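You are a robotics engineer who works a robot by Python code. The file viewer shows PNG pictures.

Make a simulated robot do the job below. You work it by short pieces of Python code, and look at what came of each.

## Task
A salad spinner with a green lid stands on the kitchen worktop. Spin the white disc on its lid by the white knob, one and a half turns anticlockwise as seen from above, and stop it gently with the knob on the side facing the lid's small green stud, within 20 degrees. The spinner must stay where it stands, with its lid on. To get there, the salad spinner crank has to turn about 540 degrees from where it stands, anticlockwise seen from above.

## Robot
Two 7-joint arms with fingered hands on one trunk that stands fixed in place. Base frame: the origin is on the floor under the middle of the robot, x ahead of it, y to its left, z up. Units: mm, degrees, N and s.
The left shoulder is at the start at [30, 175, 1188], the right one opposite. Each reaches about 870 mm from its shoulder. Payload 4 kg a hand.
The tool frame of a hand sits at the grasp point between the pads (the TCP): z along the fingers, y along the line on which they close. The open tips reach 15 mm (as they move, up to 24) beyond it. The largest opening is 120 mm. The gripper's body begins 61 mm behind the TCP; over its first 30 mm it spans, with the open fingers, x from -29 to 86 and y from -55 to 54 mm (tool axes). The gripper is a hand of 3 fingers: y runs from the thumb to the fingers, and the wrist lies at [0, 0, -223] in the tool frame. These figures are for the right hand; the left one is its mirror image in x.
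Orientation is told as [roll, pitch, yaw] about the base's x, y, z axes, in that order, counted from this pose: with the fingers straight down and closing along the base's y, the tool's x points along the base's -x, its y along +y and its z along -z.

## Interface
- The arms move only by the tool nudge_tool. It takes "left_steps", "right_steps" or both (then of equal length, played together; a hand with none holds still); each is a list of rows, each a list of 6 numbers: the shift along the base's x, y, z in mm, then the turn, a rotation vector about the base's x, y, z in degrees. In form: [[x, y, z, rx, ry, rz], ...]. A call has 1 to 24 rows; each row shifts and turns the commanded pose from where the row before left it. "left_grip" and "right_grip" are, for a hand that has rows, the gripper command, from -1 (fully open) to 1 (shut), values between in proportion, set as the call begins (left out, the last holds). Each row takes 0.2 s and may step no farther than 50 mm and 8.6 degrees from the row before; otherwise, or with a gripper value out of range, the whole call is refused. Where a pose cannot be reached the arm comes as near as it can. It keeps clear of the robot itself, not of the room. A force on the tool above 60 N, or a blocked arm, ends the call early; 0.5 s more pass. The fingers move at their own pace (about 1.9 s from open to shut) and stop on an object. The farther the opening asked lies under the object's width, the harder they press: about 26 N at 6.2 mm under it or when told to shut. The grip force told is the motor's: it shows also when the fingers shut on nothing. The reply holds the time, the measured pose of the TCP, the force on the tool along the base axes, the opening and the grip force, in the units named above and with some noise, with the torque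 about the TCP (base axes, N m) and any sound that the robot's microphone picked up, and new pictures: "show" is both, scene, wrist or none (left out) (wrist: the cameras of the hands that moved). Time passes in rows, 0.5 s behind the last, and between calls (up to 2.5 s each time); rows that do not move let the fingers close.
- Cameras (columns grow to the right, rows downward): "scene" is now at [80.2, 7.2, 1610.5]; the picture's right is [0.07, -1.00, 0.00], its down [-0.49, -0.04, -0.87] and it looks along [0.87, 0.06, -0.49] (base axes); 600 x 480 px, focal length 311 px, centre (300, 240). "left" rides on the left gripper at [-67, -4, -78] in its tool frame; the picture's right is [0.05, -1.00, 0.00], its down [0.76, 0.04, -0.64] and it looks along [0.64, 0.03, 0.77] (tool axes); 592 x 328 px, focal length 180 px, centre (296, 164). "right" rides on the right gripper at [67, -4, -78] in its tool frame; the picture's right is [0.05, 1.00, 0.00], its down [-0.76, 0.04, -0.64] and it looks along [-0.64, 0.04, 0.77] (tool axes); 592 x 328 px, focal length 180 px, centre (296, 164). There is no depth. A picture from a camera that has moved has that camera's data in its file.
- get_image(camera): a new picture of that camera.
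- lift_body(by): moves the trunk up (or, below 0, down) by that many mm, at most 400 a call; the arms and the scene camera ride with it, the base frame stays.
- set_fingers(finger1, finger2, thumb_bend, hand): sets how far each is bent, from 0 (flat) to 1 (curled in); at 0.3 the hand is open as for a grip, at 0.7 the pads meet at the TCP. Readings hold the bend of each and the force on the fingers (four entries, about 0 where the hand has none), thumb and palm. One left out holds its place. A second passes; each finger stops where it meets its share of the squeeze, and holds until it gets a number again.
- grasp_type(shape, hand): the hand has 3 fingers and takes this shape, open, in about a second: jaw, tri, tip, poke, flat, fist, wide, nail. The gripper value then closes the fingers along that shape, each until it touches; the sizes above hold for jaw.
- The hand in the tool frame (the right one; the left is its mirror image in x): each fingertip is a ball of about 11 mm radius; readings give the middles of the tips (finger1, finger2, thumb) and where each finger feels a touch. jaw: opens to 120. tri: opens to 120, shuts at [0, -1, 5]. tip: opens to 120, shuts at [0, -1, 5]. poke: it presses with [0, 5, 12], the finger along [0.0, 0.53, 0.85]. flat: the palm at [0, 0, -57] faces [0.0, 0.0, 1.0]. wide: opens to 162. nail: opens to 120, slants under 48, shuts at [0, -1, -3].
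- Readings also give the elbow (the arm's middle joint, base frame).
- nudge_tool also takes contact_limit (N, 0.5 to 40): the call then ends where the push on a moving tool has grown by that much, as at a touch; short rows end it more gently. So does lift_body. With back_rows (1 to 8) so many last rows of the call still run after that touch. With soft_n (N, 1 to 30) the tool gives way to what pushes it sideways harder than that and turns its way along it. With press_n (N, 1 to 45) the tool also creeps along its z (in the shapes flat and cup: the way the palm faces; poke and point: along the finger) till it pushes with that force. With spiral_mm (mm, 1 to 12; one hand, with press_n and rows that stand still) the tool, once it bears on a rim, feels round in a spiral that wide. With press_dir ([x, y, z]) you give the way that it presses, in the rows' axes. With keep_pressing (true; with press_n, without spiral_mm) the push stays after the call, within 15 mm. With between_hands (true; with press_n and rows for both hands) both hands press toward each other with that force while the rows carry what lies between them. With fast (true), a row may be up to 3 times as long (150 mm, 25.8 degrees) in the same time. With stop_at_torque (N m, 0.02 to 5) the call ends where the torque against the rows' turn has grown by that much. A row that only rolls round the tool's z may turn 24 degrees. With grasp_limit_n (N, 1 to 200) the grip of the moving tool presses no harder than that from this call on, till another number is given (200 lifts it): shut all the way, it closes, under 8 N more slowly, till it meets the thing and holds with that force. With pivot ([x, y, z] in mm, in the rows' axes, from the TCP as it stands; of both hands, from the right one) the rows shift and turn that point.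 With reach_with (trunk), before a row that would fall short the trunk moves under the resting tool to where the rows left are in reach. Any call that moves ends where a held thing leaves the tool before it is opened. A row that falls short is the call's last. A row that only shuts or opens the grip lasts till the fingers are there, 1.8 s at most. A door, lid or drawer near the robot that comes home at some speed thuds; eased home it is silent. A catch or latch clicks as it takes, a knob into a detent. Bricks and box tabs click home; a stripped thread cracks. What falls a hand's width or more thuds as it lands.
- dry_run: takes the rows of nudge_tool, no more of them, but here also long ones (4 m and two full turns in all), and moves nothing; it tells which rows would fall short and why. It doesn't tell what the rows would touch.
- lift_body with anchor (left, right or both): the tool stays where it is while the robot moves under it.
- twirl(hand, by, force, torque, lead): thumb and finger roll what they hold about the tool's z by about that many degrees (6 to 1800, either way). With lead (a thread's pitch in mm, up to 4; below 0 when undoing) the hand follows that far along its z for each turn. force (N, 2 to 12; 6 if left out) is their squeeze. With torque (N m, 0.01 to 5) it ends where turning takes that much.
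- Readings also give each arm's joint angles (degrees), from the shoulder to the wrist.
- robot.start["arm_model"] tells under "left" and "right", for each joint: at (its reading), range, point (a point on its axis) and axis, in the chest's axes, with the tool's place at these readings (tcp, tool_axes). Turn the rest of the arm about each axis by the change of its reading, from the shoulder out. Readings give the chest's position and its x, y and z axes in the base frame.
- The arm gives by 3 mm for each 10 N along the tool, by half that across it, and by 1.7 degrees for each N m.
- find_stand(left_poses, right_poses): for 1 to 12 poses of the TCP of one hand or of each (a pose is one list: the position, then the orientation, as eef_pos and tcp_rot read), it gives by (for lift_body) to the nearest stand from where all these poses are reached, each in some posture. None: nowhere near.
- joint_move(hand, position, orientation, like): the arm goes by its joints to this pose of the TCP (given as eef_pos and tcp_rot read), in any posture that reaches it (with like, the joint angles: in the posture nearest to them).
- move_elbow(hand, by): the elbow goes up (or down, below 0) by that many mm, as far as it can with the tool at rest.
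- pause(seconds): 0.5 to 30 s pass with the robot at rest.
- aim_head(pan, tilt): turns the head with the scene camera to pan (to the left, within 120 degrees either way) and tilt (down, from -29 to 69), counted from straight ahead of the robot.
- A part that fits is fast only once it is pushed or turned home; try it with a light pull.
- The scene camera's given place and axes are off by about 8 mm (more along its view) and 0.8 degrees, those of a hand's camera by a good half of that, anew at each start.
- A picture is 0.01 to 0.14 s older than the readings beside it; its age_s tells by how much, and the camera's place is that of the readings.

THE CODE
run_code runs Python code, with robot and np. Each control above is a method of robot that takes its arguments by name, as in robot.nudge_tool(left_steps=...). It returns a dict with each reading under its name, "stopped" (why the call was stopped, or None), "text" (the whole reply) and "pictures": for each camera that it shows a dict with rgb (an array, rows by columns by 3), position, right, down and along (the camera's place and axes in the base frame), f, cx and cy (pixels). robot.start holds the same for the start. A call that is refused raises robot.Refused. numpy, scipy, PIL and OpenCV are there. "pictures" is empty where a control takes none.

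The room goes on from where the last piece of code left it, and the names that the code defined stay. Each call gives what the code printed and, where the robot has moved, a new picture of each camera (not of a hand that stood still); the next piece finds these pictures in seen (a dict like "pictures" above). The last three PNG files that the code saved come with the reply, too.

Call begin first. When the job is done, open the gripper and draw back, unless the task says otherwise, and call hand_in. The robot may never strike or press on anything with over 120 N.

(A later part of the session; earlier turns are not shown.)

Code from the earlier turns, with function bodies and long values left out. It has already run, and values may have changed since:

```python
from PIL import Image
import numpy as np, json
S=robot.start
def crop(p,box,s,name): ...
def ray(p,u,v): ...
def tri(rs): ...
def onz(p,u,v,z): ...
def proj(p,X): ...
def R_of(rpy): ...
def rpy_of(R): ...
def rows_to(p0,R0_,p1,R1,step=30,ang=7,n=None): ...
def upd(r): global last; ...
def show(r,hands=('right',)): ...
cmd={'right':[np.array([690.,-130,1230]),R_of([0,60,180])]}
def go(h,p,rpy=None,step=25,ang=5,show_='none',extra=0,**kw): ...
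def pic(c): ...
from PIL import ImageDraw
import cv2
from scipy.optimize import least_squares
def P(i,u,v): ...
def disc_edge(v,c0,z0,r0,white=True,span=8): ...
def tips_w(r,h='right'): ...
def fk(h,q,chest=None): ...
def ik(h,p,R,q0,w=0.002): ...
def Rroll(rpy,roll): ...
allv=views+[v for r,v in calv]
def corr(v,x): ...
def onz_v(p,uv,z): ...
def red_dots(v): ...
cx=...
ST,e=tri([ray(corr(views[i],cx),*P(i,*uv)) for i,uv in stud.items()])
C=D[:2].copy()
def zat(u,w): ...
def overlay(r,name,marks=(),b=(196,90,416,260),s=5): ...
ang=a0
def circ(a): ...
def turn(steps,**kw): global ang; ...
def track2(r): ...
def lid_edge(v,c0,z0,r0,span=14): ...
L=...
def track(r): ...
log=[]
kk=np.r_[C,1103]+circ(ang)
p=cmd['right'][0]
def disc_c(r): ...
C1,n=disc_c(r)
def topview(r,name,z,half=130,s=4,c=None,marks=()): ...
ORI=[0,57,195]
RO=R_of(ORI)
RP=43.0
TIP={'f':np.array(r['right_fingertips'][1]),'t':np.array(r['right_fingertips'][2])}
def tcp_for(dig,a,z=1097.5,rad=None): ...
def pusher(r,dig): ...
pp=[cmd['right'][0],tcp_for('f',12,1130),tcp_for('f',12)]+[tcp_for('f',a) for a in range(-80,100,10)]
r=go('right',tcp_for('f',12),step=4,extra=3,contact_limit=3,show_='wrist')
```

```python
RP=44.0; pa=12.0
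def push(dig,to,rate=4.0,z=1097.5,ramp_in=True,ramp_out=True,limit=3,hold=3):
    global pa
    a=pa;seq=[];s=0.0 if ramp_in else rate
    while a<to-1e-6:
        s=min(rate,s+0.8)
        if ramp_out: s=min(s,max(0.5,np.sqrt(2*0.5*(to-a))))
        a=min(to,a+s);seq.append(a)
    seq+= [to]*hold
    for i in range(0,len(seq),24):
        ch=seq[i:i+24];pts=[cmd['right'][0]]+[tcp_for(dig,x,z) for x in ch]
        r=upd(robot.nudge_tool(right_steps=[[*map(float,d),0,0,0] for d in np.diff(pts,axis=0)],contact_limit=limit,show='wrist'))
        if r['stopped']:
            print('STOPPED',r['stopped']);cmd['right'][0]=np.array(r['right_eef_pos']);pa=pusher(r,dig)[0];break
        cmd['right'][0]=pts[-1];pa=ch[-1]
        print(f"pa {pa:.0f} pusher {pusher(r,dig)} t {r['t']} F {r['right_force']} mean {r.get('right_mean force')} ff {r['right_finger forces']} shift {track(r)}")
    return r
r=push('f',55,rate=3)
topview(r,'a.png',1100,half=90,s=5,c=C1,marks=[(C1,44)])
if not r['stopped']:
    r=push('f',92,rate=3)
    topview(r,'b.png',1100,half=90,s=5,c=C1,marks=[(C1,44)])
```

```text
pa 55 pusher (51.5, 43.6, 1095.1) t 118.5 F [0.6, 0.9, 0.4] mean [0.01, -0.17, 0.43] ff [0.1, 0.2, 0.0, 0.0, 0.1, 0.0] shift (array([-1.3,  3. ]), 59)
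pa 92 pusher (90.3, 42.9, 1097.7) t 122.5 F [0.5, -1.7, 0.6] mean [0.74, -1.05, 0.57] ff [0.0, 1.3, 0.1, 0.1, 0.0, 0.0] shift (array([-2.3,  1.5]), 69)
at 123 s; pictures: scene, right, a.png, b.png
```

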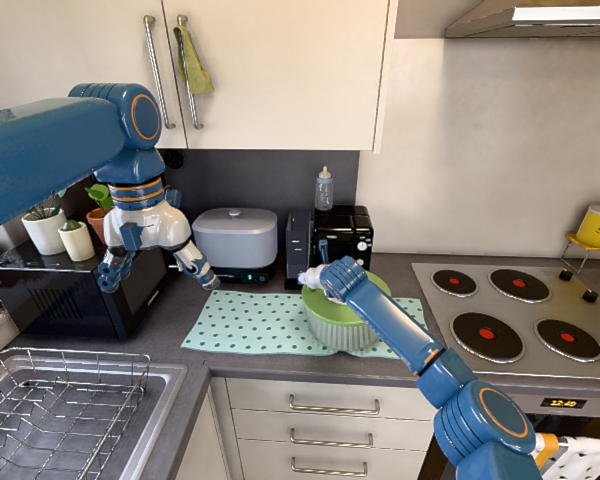

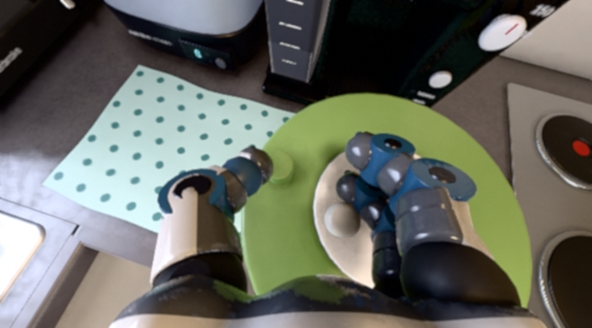

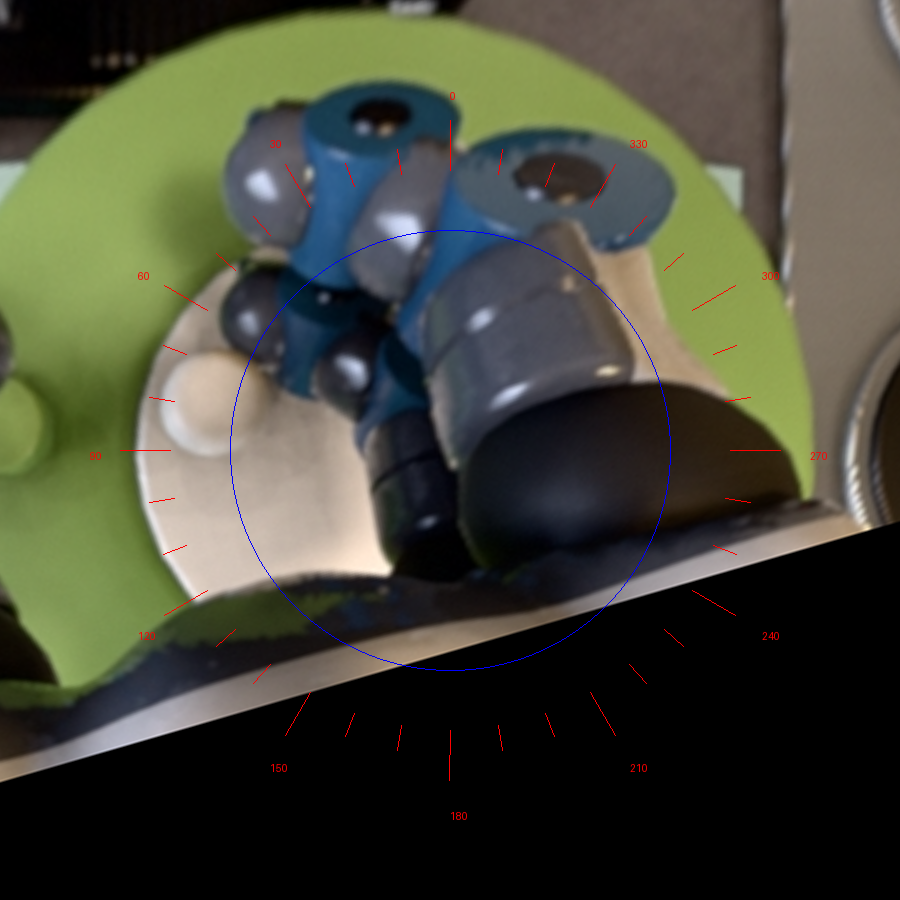

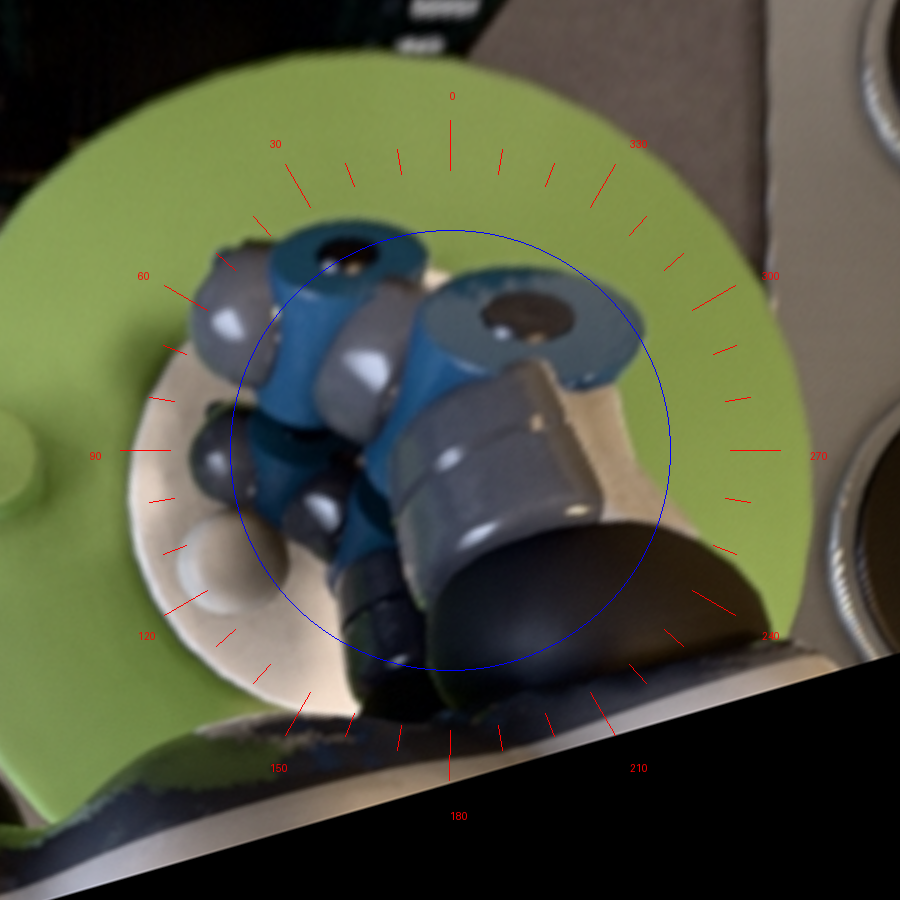

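```python
def on_plane(p,uv,c,n):
    d=p['along'][None]+np.outer((uv[:,0]-p['cx'])/p['f'],p['right'])+np.outer((uv[:,1]-p['cy'])/p['f'],p['down'])
    return p['position']+d*(((c-p['position'])@n)/(d@n))[:,None]
cv_=[corr(v,cx) for v in allv]
for nm,E_,x0 in (('lid',[lid_edge(v,L[:2],L[2],L[3]) for v in cv_],[*L,0,0]),('disc',[disc_edge(v,C,1066.1,60,span=6) for v in cv_],[*C,1066,60,0,0])):
    def f(x):
        n=np.array([np.radians(x[4]),np.radians(x[5]),1]);n/=np.linalg.norm(n)
        return np.concatenate([np.linalg.norm(on_plane(v,e,x[:3],n)-x[:3],axis=1)-x[3] for v,e in zip(cv_,E_)])
    s=least_squares(f,x0,loss='cauchy',f_scale=1);print(nm,s.x,np.median(np.abs(s.fun)))
```

```text
lid [ 784.2  -82.3 1056.9  121.7   -1.1    1.8] 0.586458215441823
disc [ 785.2  -81.4 1066.1   60.1   -0.1    2. ] 0.3213490486254429
at 123 s; pictures: none, as the robot has not moved
```

```python
C1=C1+[-0.5,1.3];RP=45.0
r=go('right',tcp_for('f',82),step=3,contact_limit=3)
r=go('right',tcp_for('f',82,1122),step=8)
r=go('right',tcp_for('t',80,1134),step=12,extra=1)
r=go('right',tcp_for('t',80,1097),step=5,extra=3,contact_limit=3,show_='wrist');show(r);print(pusher(r,'t'),tips_w(r))
topview(r,'a.png',1101,half=90,s=5,c=C1,marks=[(C1,45)])
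pa=80.0
if not r['stopped']:
    r=push('t',135,rate=3.5,z=1097)
    topview(r,'b.png',1102,half=90,s=5,c=C1,marks=[(C1,45)])
```

```text
t 128.9 stopped None
right eef_pos=[794.2, -62.7, 1097.1] tcp_rot=[0.3, 56.9, -164.7] force=[-0.6, 0.0, 0.2] ft_torque=[0.02, 0.02, -0.03] width=40.8 grasp_force=0.0 finger forces=[0.0, 0.0, 0.0, 0.1, 0.3, 0.0] joint angles=[22.2, 90.6, 93.0, 60.9, 49.1, -51.8, -63.6] elbow=[352.3, -259.3, 1150.3]
(84.2, 47.4, 1095.1) [[ 814.   -89.7 1107.3]
 [ 798.3  -94.8 1082. ]
 [ 787.8  -30.8 1095.1]]
pa 135 pusher (134.6, 47.2, 1094.9) t 133.7 F [0.1, 0.5, -0.6] mean [0.41, 0.28, -0.42] ff [0.0, 0.0, 0.0, 0.0, 0.3, 0.0] shift (array([-3.1, -0.5]), 54)
at 134 s; pictures: scene, right, a.png, b.png
```

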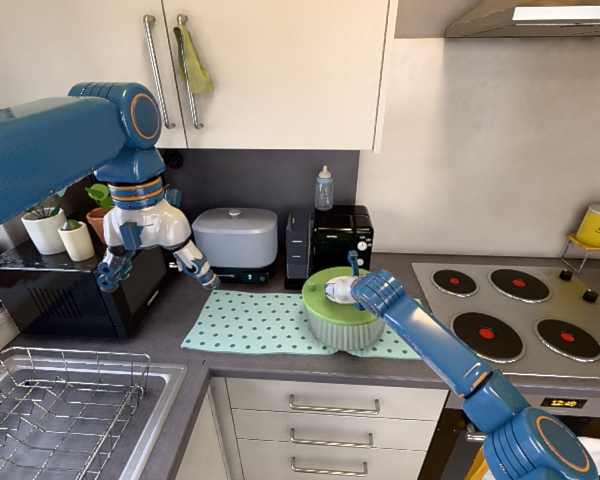

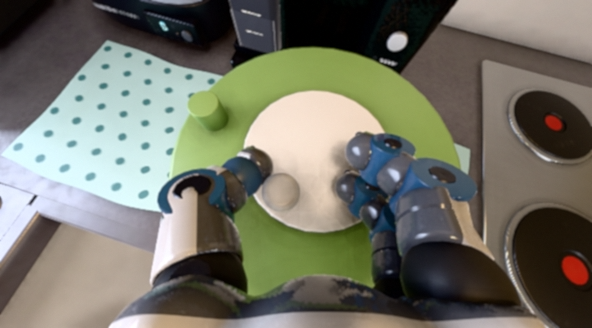

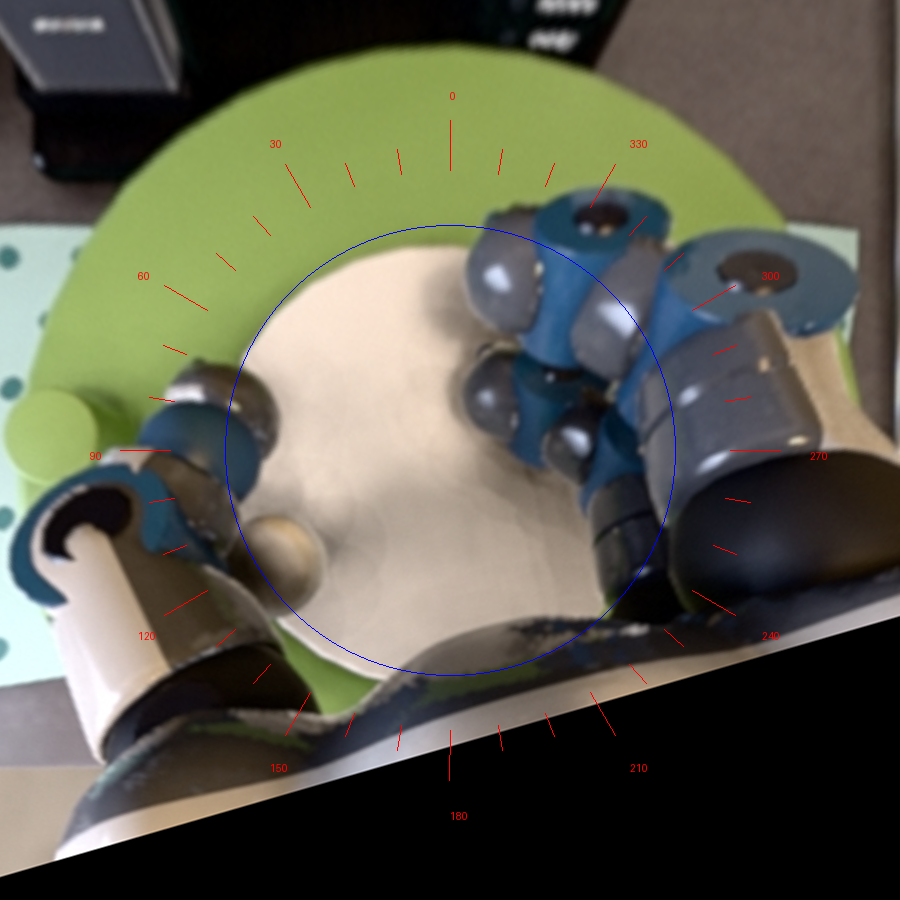

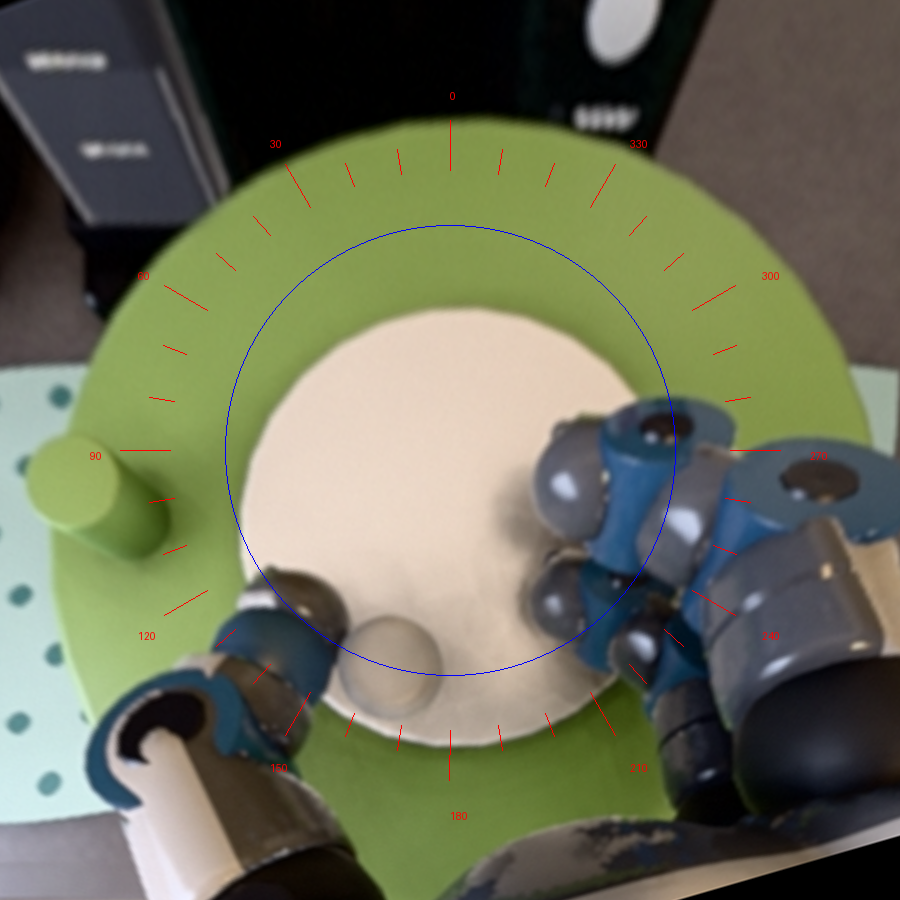

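```python
r=push('t',200,rate=4,z=1099.5)
topview(r,'a.png',1103,half=90,s=5,c=C1,marks=[(C1,45)])
if not r['stopped'] and np.linalg.norm(track(r)[0])<7:
    r=push('t',268,rate=4,z=1100)
    topview(r,'b.png',1103,half=90,s=5,c=C1,marks=[(C1,45)])
```

```text
pa 200 pusher (-163.8, 46.2, 1096.3) t 138.7 F [-0.2, 0.7, -0.3] mean [0.02, -0.1, -0.21] ff [0.1, 0.0, 0.0, 0.0, 0.2, 0.1] shift (array([-1.3, -1.2]), 80)
pa 268 pusher (-94.6, 42.0, 1097.9) t 143.7 F [0.1, 0.5, -0.3] mean [-0.77, 0.27, 0.42] ff [0.1, 0.0, 0.0, 0.1, 0.3, 0.0] shift (array([-0.4,  1.8]), 62)
pa 268 pusher (-93.9, 42.2, 1097.4) t 144.2 F [-0.2, 0.7, 1.4] mean [-0.16, -0.18, -0.27] ff [0.1, 0.0, 0.0, 0.0, 0.1, 0.0] shift (array([-0.8,  1.3]), 62)
at 144 s; pictures: scene, right, a.png, b.png
```

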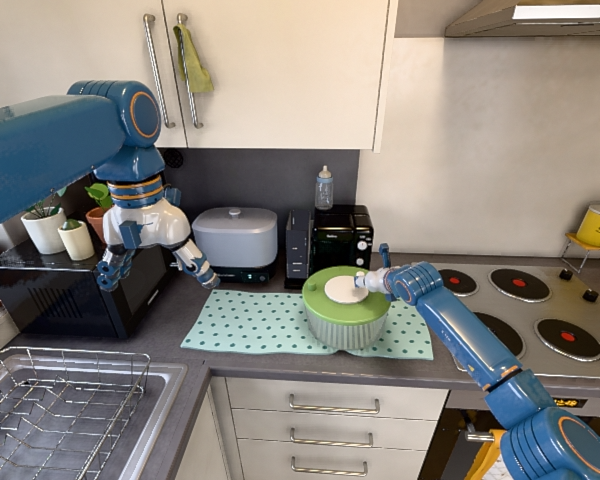

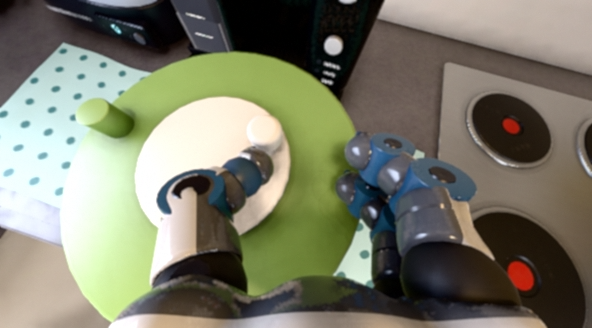

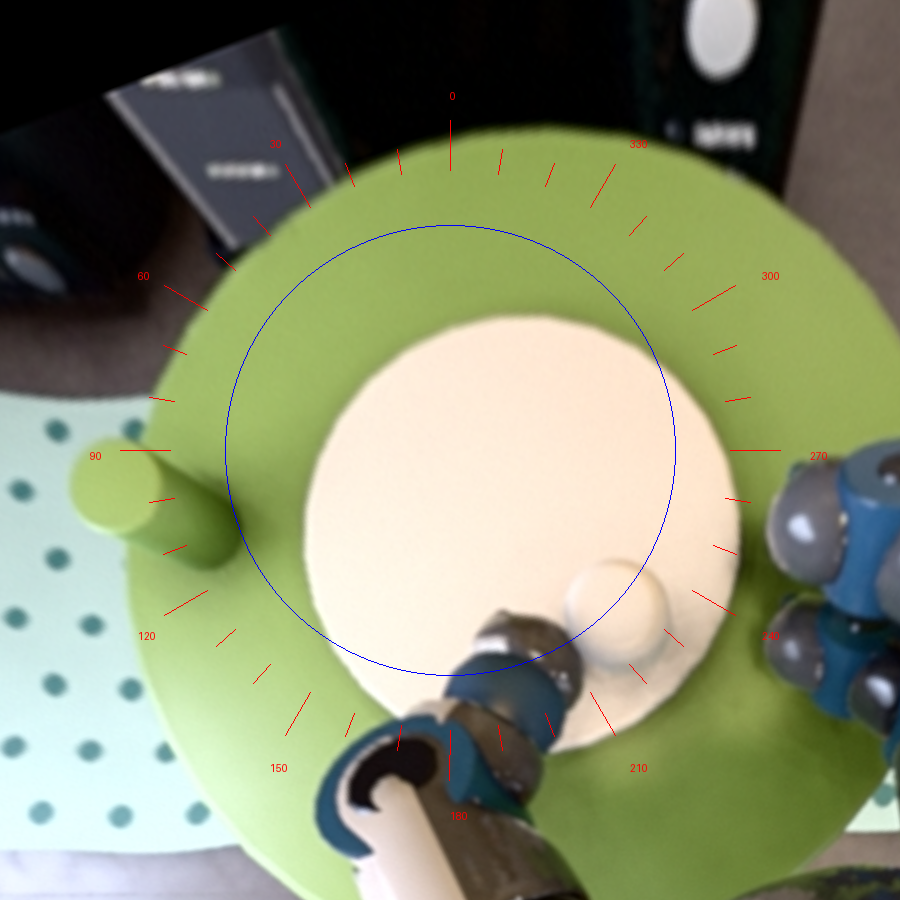

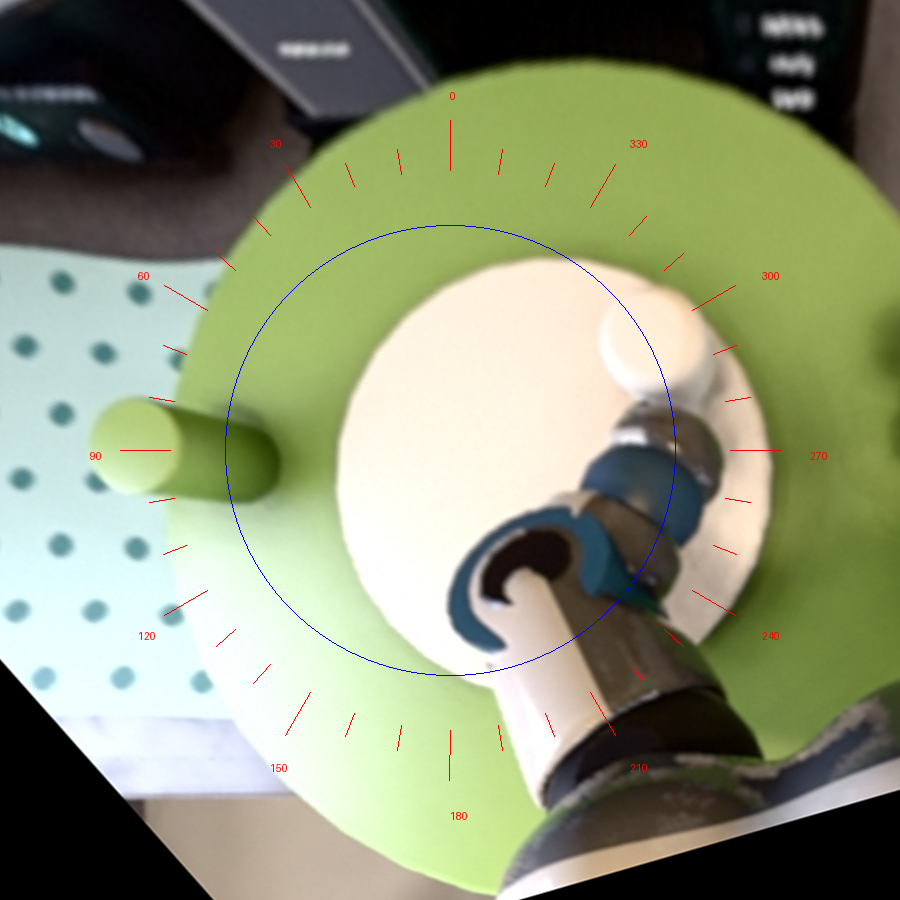

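```python
r=go('right',tcp_for('t',258,1100),step=3,contact_limit=3)
r=go('right',tcp_for('t',258,1135),step=8)
r=go('right',tcp_for('f',258,1124),step=12,extra=1)
r=go('right',tcp_for('f',258,1099),step=5,extra=2,contact_limit=3,show_='wrist');print(pusher(r,'f'),r['stopped'])
pa=258.0
if not r['stopped']:
    r=push('f',335,rate=4.5,z=1099,hold=1)
    topview(r,'a.png',1103,half=90,s=5,c=C1,marks=[(C1,45)])
if not r['stopped'] and np.linalg.norm(track(r)[0])<7:
    r=push('f',408,rate=4.5,z=1098,hold=1)
    topview(r,'b.png',1102,half=110,s=4.5,c=C1,marks=[(C1,45)])
```

```text
(-101.5, 48.9, 1098.3) None
pa 335 pusher (-26.8, 46.6, 1097.4) t 155.1 F [0.9, -0.2, -0.4] mean None ff [0.0, 0.2, 0.1, 0.0, 0.1, 0.0] shift (array([0.3, 0.5]), 27)
pa 408 pusher (44.9, 44.9, 1097.6) t 159.9 F [0.4, 0.7, -0.2] mean None ff [0.0, 0.2, 0.0, 0.0, 0.1, 0.0] shift (array([-0.5,  2.1]), 53)
at 160 s; pictures: scene, right, a.png, b.png
```

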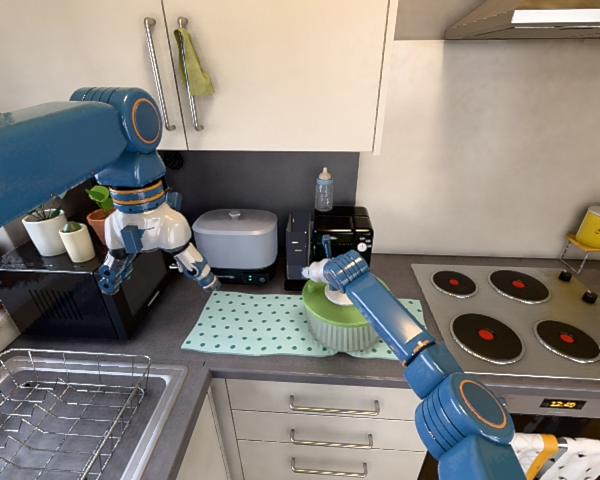

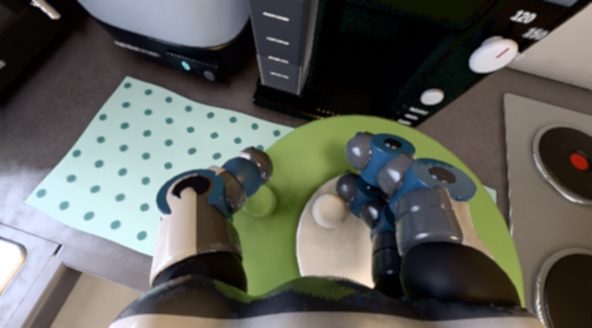

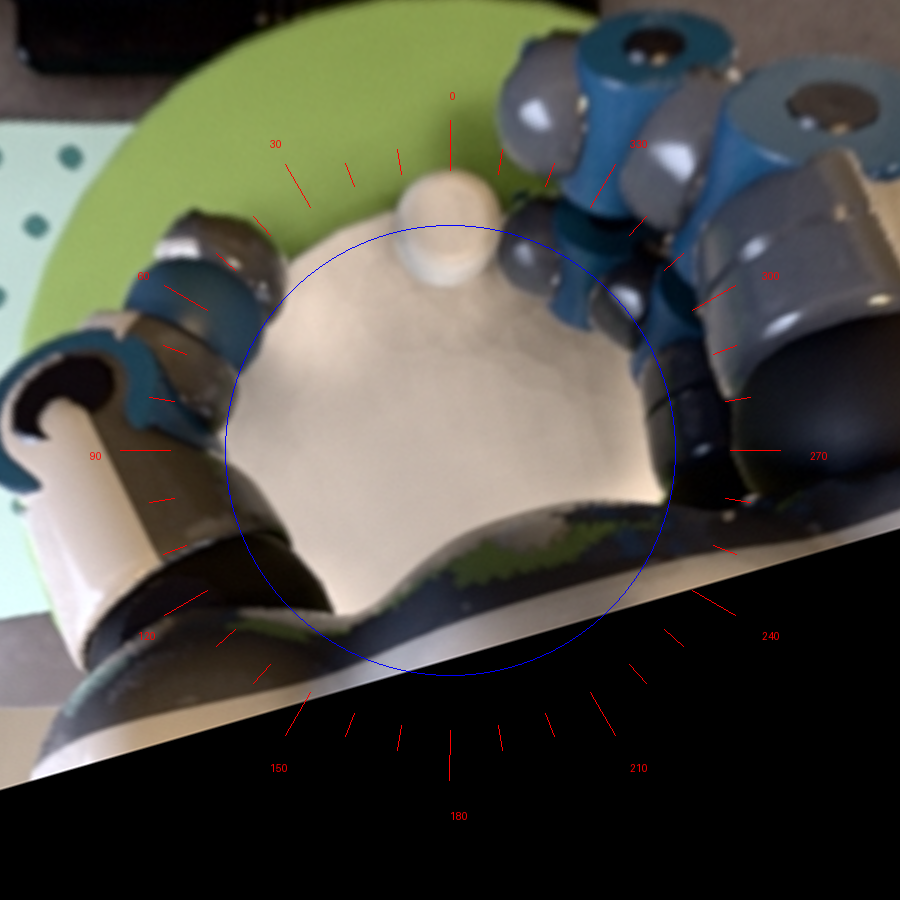

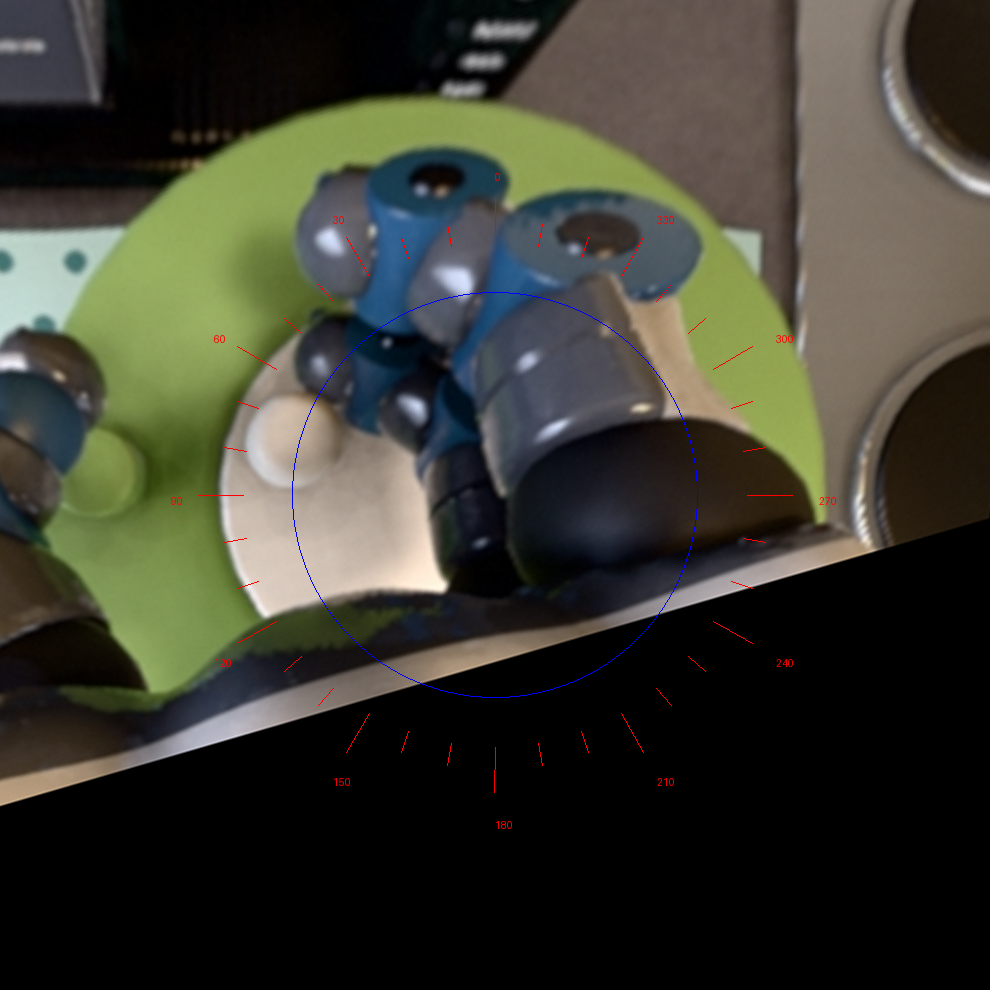

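```python
r=push('f',419.5,rate=1.0,z=1098,hold=5)
topview(r,'a.png',1102,half=110,s=4.5,c=C1,marks=[(C1,45)])
r=go('right',tcp_for('f',408,1099),step=2,contact_limit=3)
r=go('right',tcp_for('f',405,1135),step=6,contact_limit=3)
r=go('right',(760,-65,1170),[0,53,180],step=12,extra=6,right_grip=-1,show_='wrist');show(r)
C2,n=disc_c(r);print(C2,C2-C,n)
topview(r,'b.png',1102,half=110,s=4.5,c=C2+[-.5,1.3],marks=[(C2+[-.5,1.3],45)])
topview(r,'c.png',1079,half=130,s=3.5,c=C2,marks=[(ST[:2],12)])
```

```text
pa 420 pusher (55.3, 44.1, 1097.6) t 163.5 F [0.3, 0.0, -0.4] mean [0.13, 0.0, -0.4] ff [0.0, 0.2, 0.1, 0.1, 0.0, 0.1] shift (array([-1. ,  0.5]), 63)
t 169.3 stopped None
right eef_pos=[759.9, -63.8, 1167.6] tcp_rot=[-0.1, 53.4, 179.8] force=[-0.1, -0.8, 0.3] ft_torque=[-0.02, 0.01, 0.02] width=119.3 grasp_force=0.1 finger forces=[0.0, 0.0, 0.0, 0.1, 0.0, 0.0] joint angles=[17.6, 83.0, 92.0, 66.9, 44.1, -71.4, -43.6] elbow=[357.6, -250.4, 1201.4]
[782.9 -80.2] [-2.4  1.7] 90
at 169 s; pictures: scene, right, a.png, b.png, c.png
```

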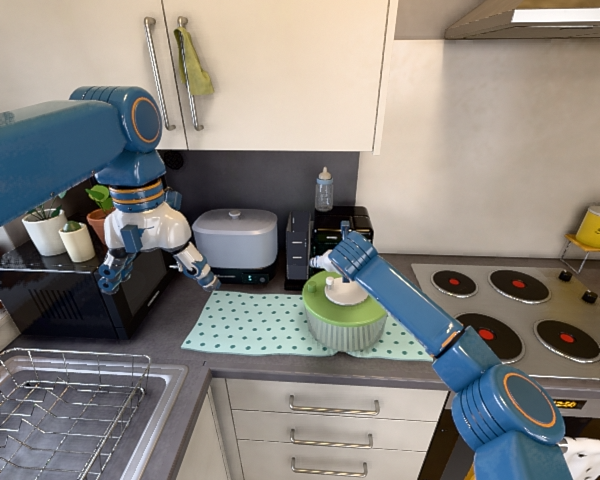

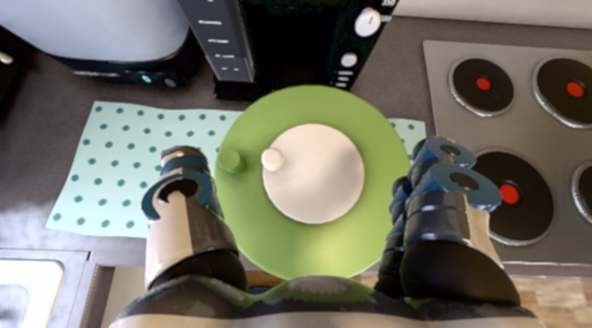

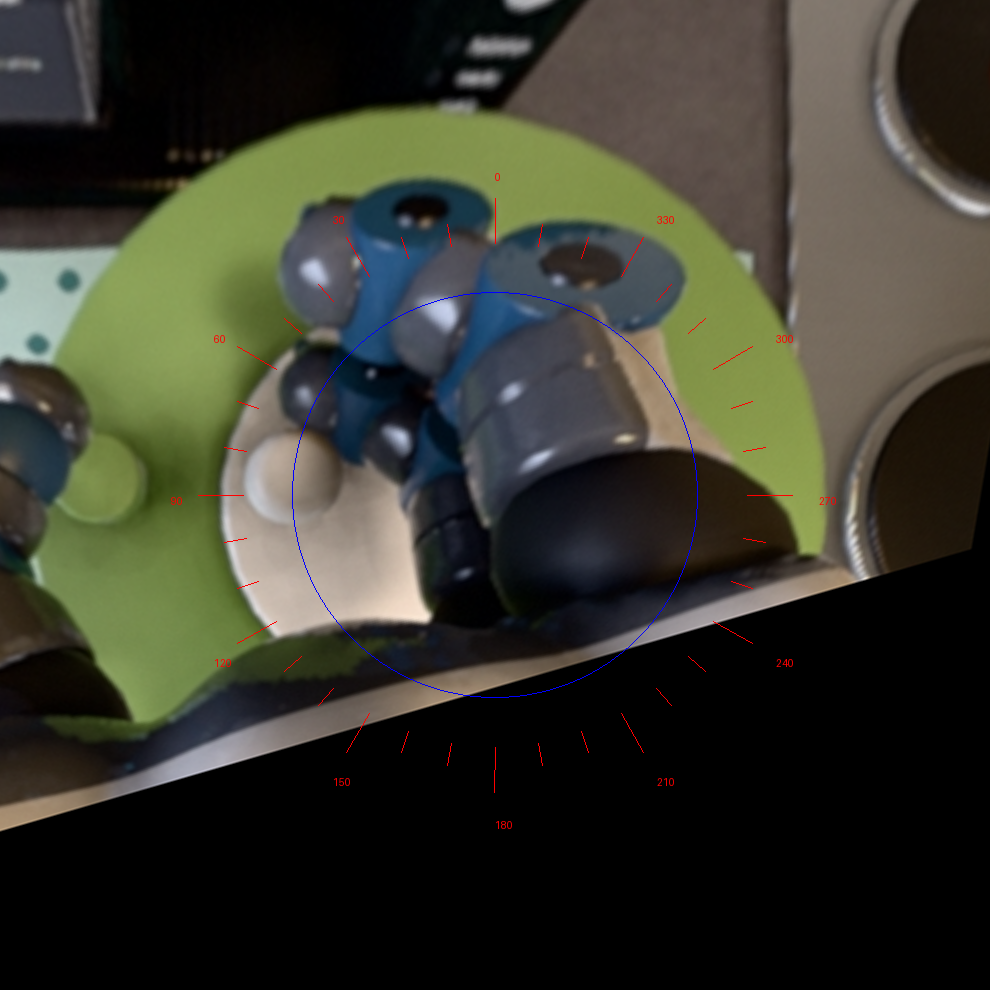

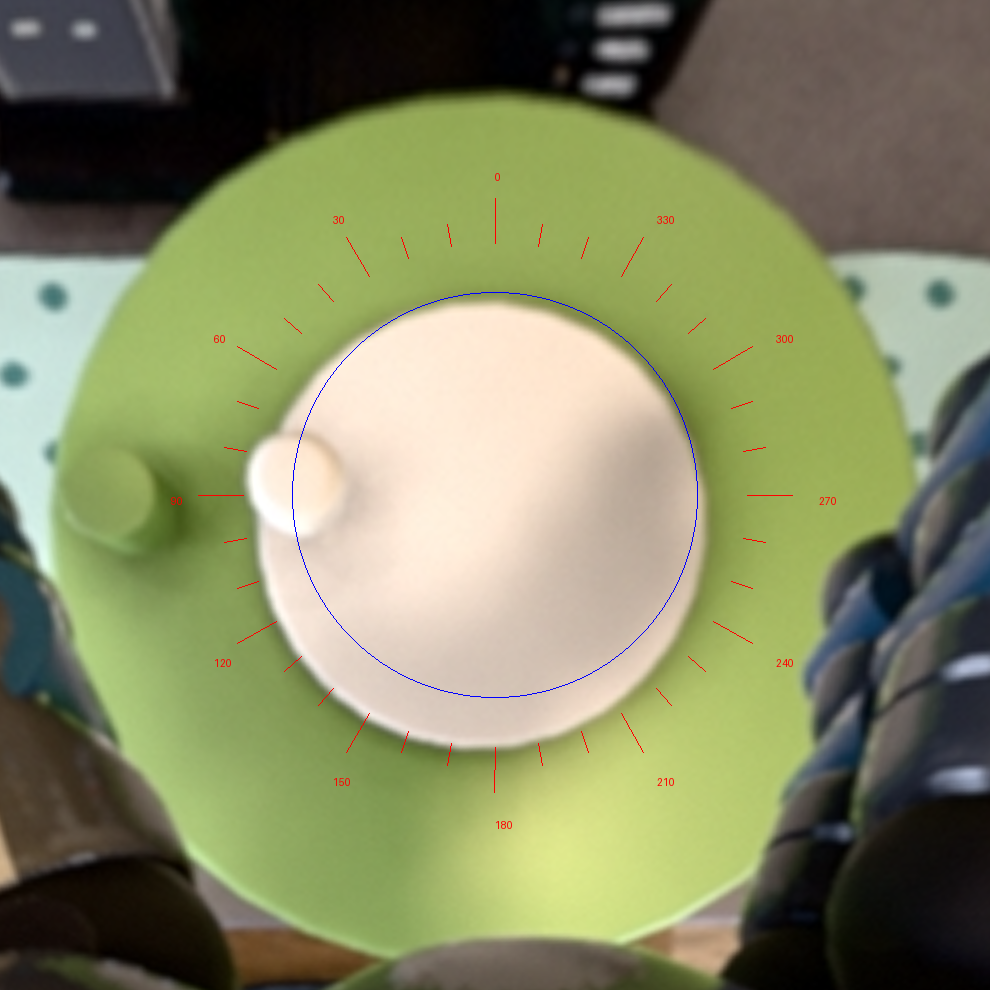

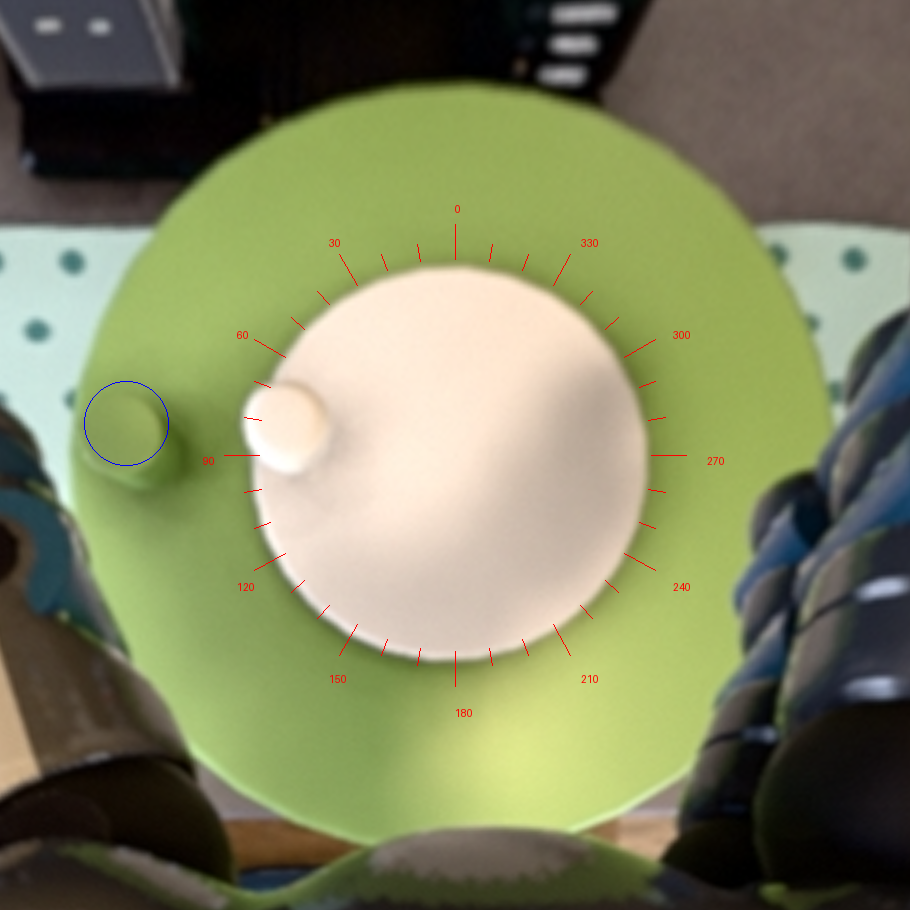

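```python
r=go('right',(690,-100,1220),step=15,extra=2)
robot.pause(seconds=3)
r=upd(robot.nudge_tool(right_steps=[[0]*6],show='wrist'))
C3,n=disc_c(r);print(C3-C)
topview(r,'a.png',1102,half=130,s=3.5,c=C3+[-.5,1.3],marks=[(C3+[-.5,1.3],45)])
r=go('right',(590,-280,1280),step=20,extra=2,show_='both');show(r,('right','left'))
a=Image.fromarray(np.asarray(S['pictures']['scene']['rgb']).astype(np.uint8)).crop((270,190,450,380)).resize((720,760),Image.BICUBIC)
b=Image.fromarray(np.asarray(r['pictures']['scene']['rgb']).astype(np.uint8)).crop((270,190,450,380)).resize((720,760),Image.BICUBIC)
W=Image.new('RGB',(1440,760));W.paste(a,(0,0));W.paste(b,(720,0));W.save('b.png')
```

```text
[-2.7  2.6]
t 177.3 stopped None
right eef_pos=[589.3, -280.4, 1277.6] tcp_rot=[-0.1, 52.9, 179.9] force=[-0.3, 0.6, 0.6] ft_torque=[-0.01, -0.03, -0.01] width=119.2 grasp_force=0.1 finger forces=[0.0, 0.1, 0.1, 0.0, 0.1, 0.0] joint angles=[56.2, 69.5, 117.2, 102.2, 66.4, -86.4, -52.1] elbow=[229.4, -441.4, 1223.8]
left eef_pos=[448.4, 230.3, 1332.3] tcp_rot=[0.0, 0.0, -0.1] force=[0.2, -1.1, -0.3] ft_torque=[0.01, 0.0, -0.01] width=119.9 grasp_force=0.1 finger forces=[0.0, 0.0, 0.1, 0.1, 0.0, 0.1] joint angles=[-18.5, 15.2, -10.8, 70.7, -17.2, 96.9, 96.3] elbow=[145.4, 252.3, 1485.0]
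at 177 s; pictures: scene, right, a.png, b.png
```

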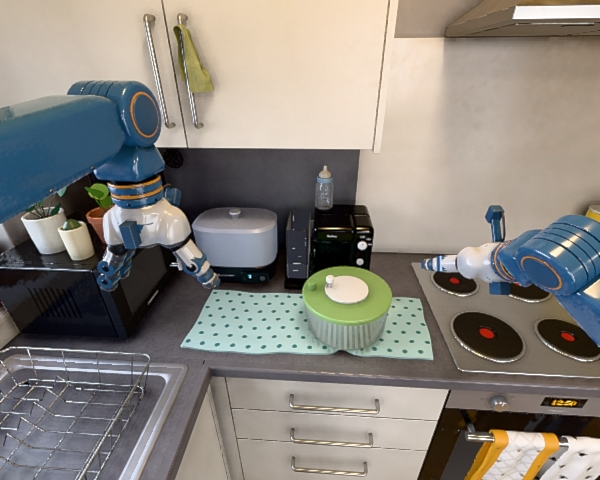

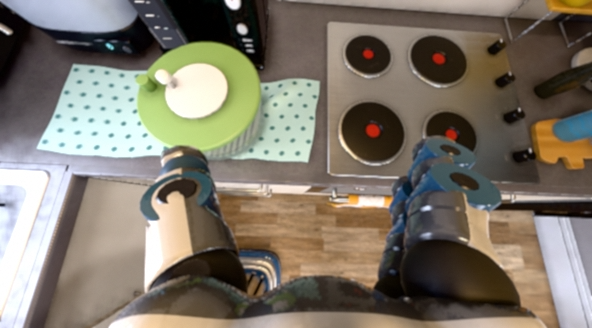

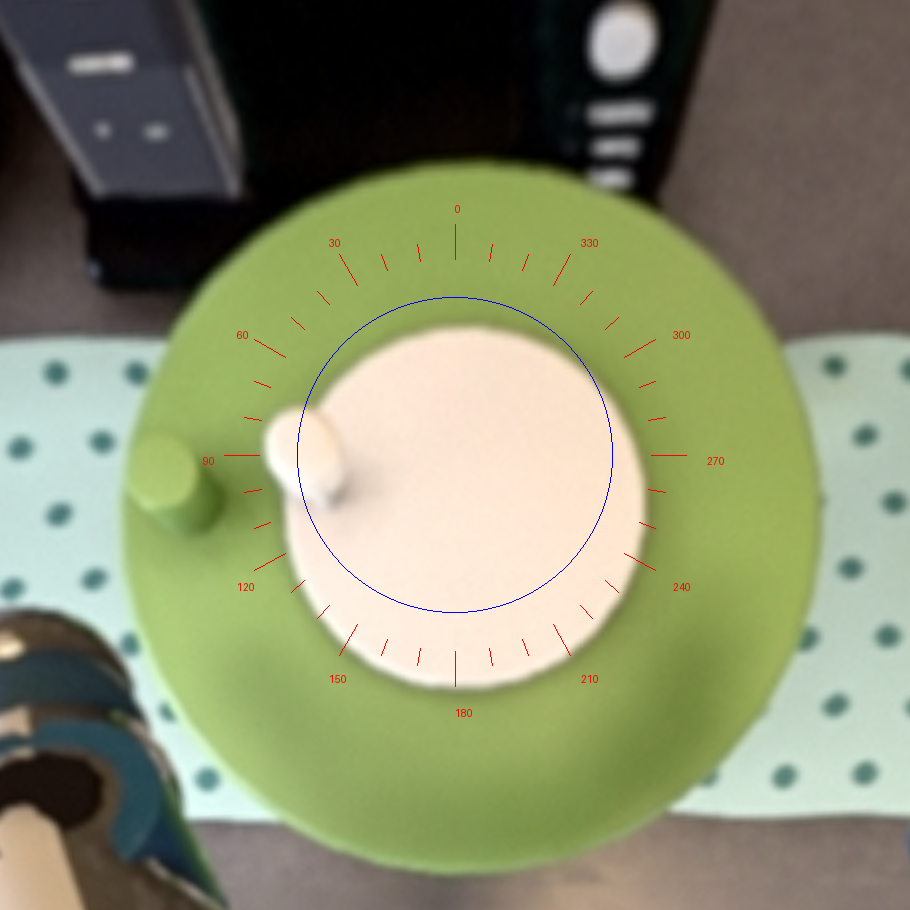

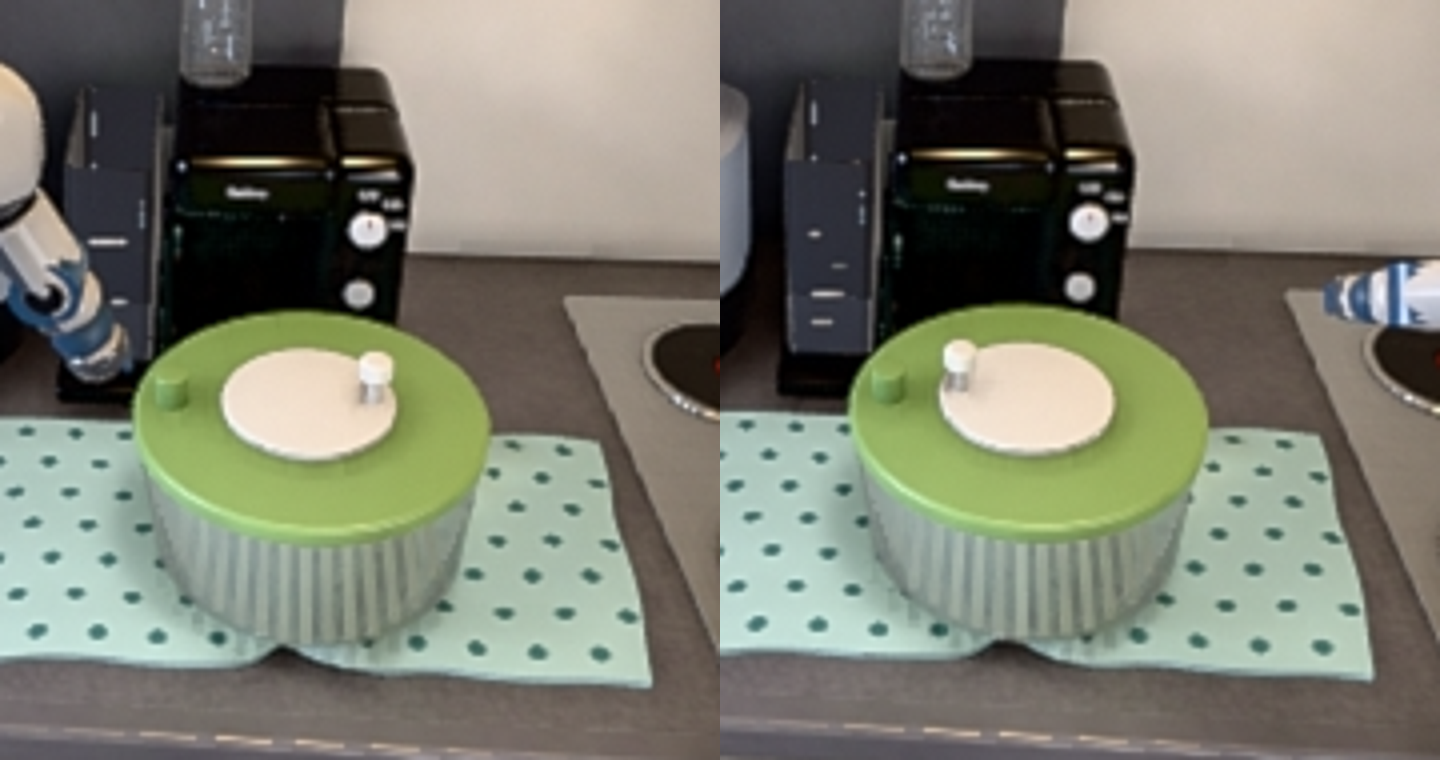

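Request:
hand_in()

```text
Handed in.
```

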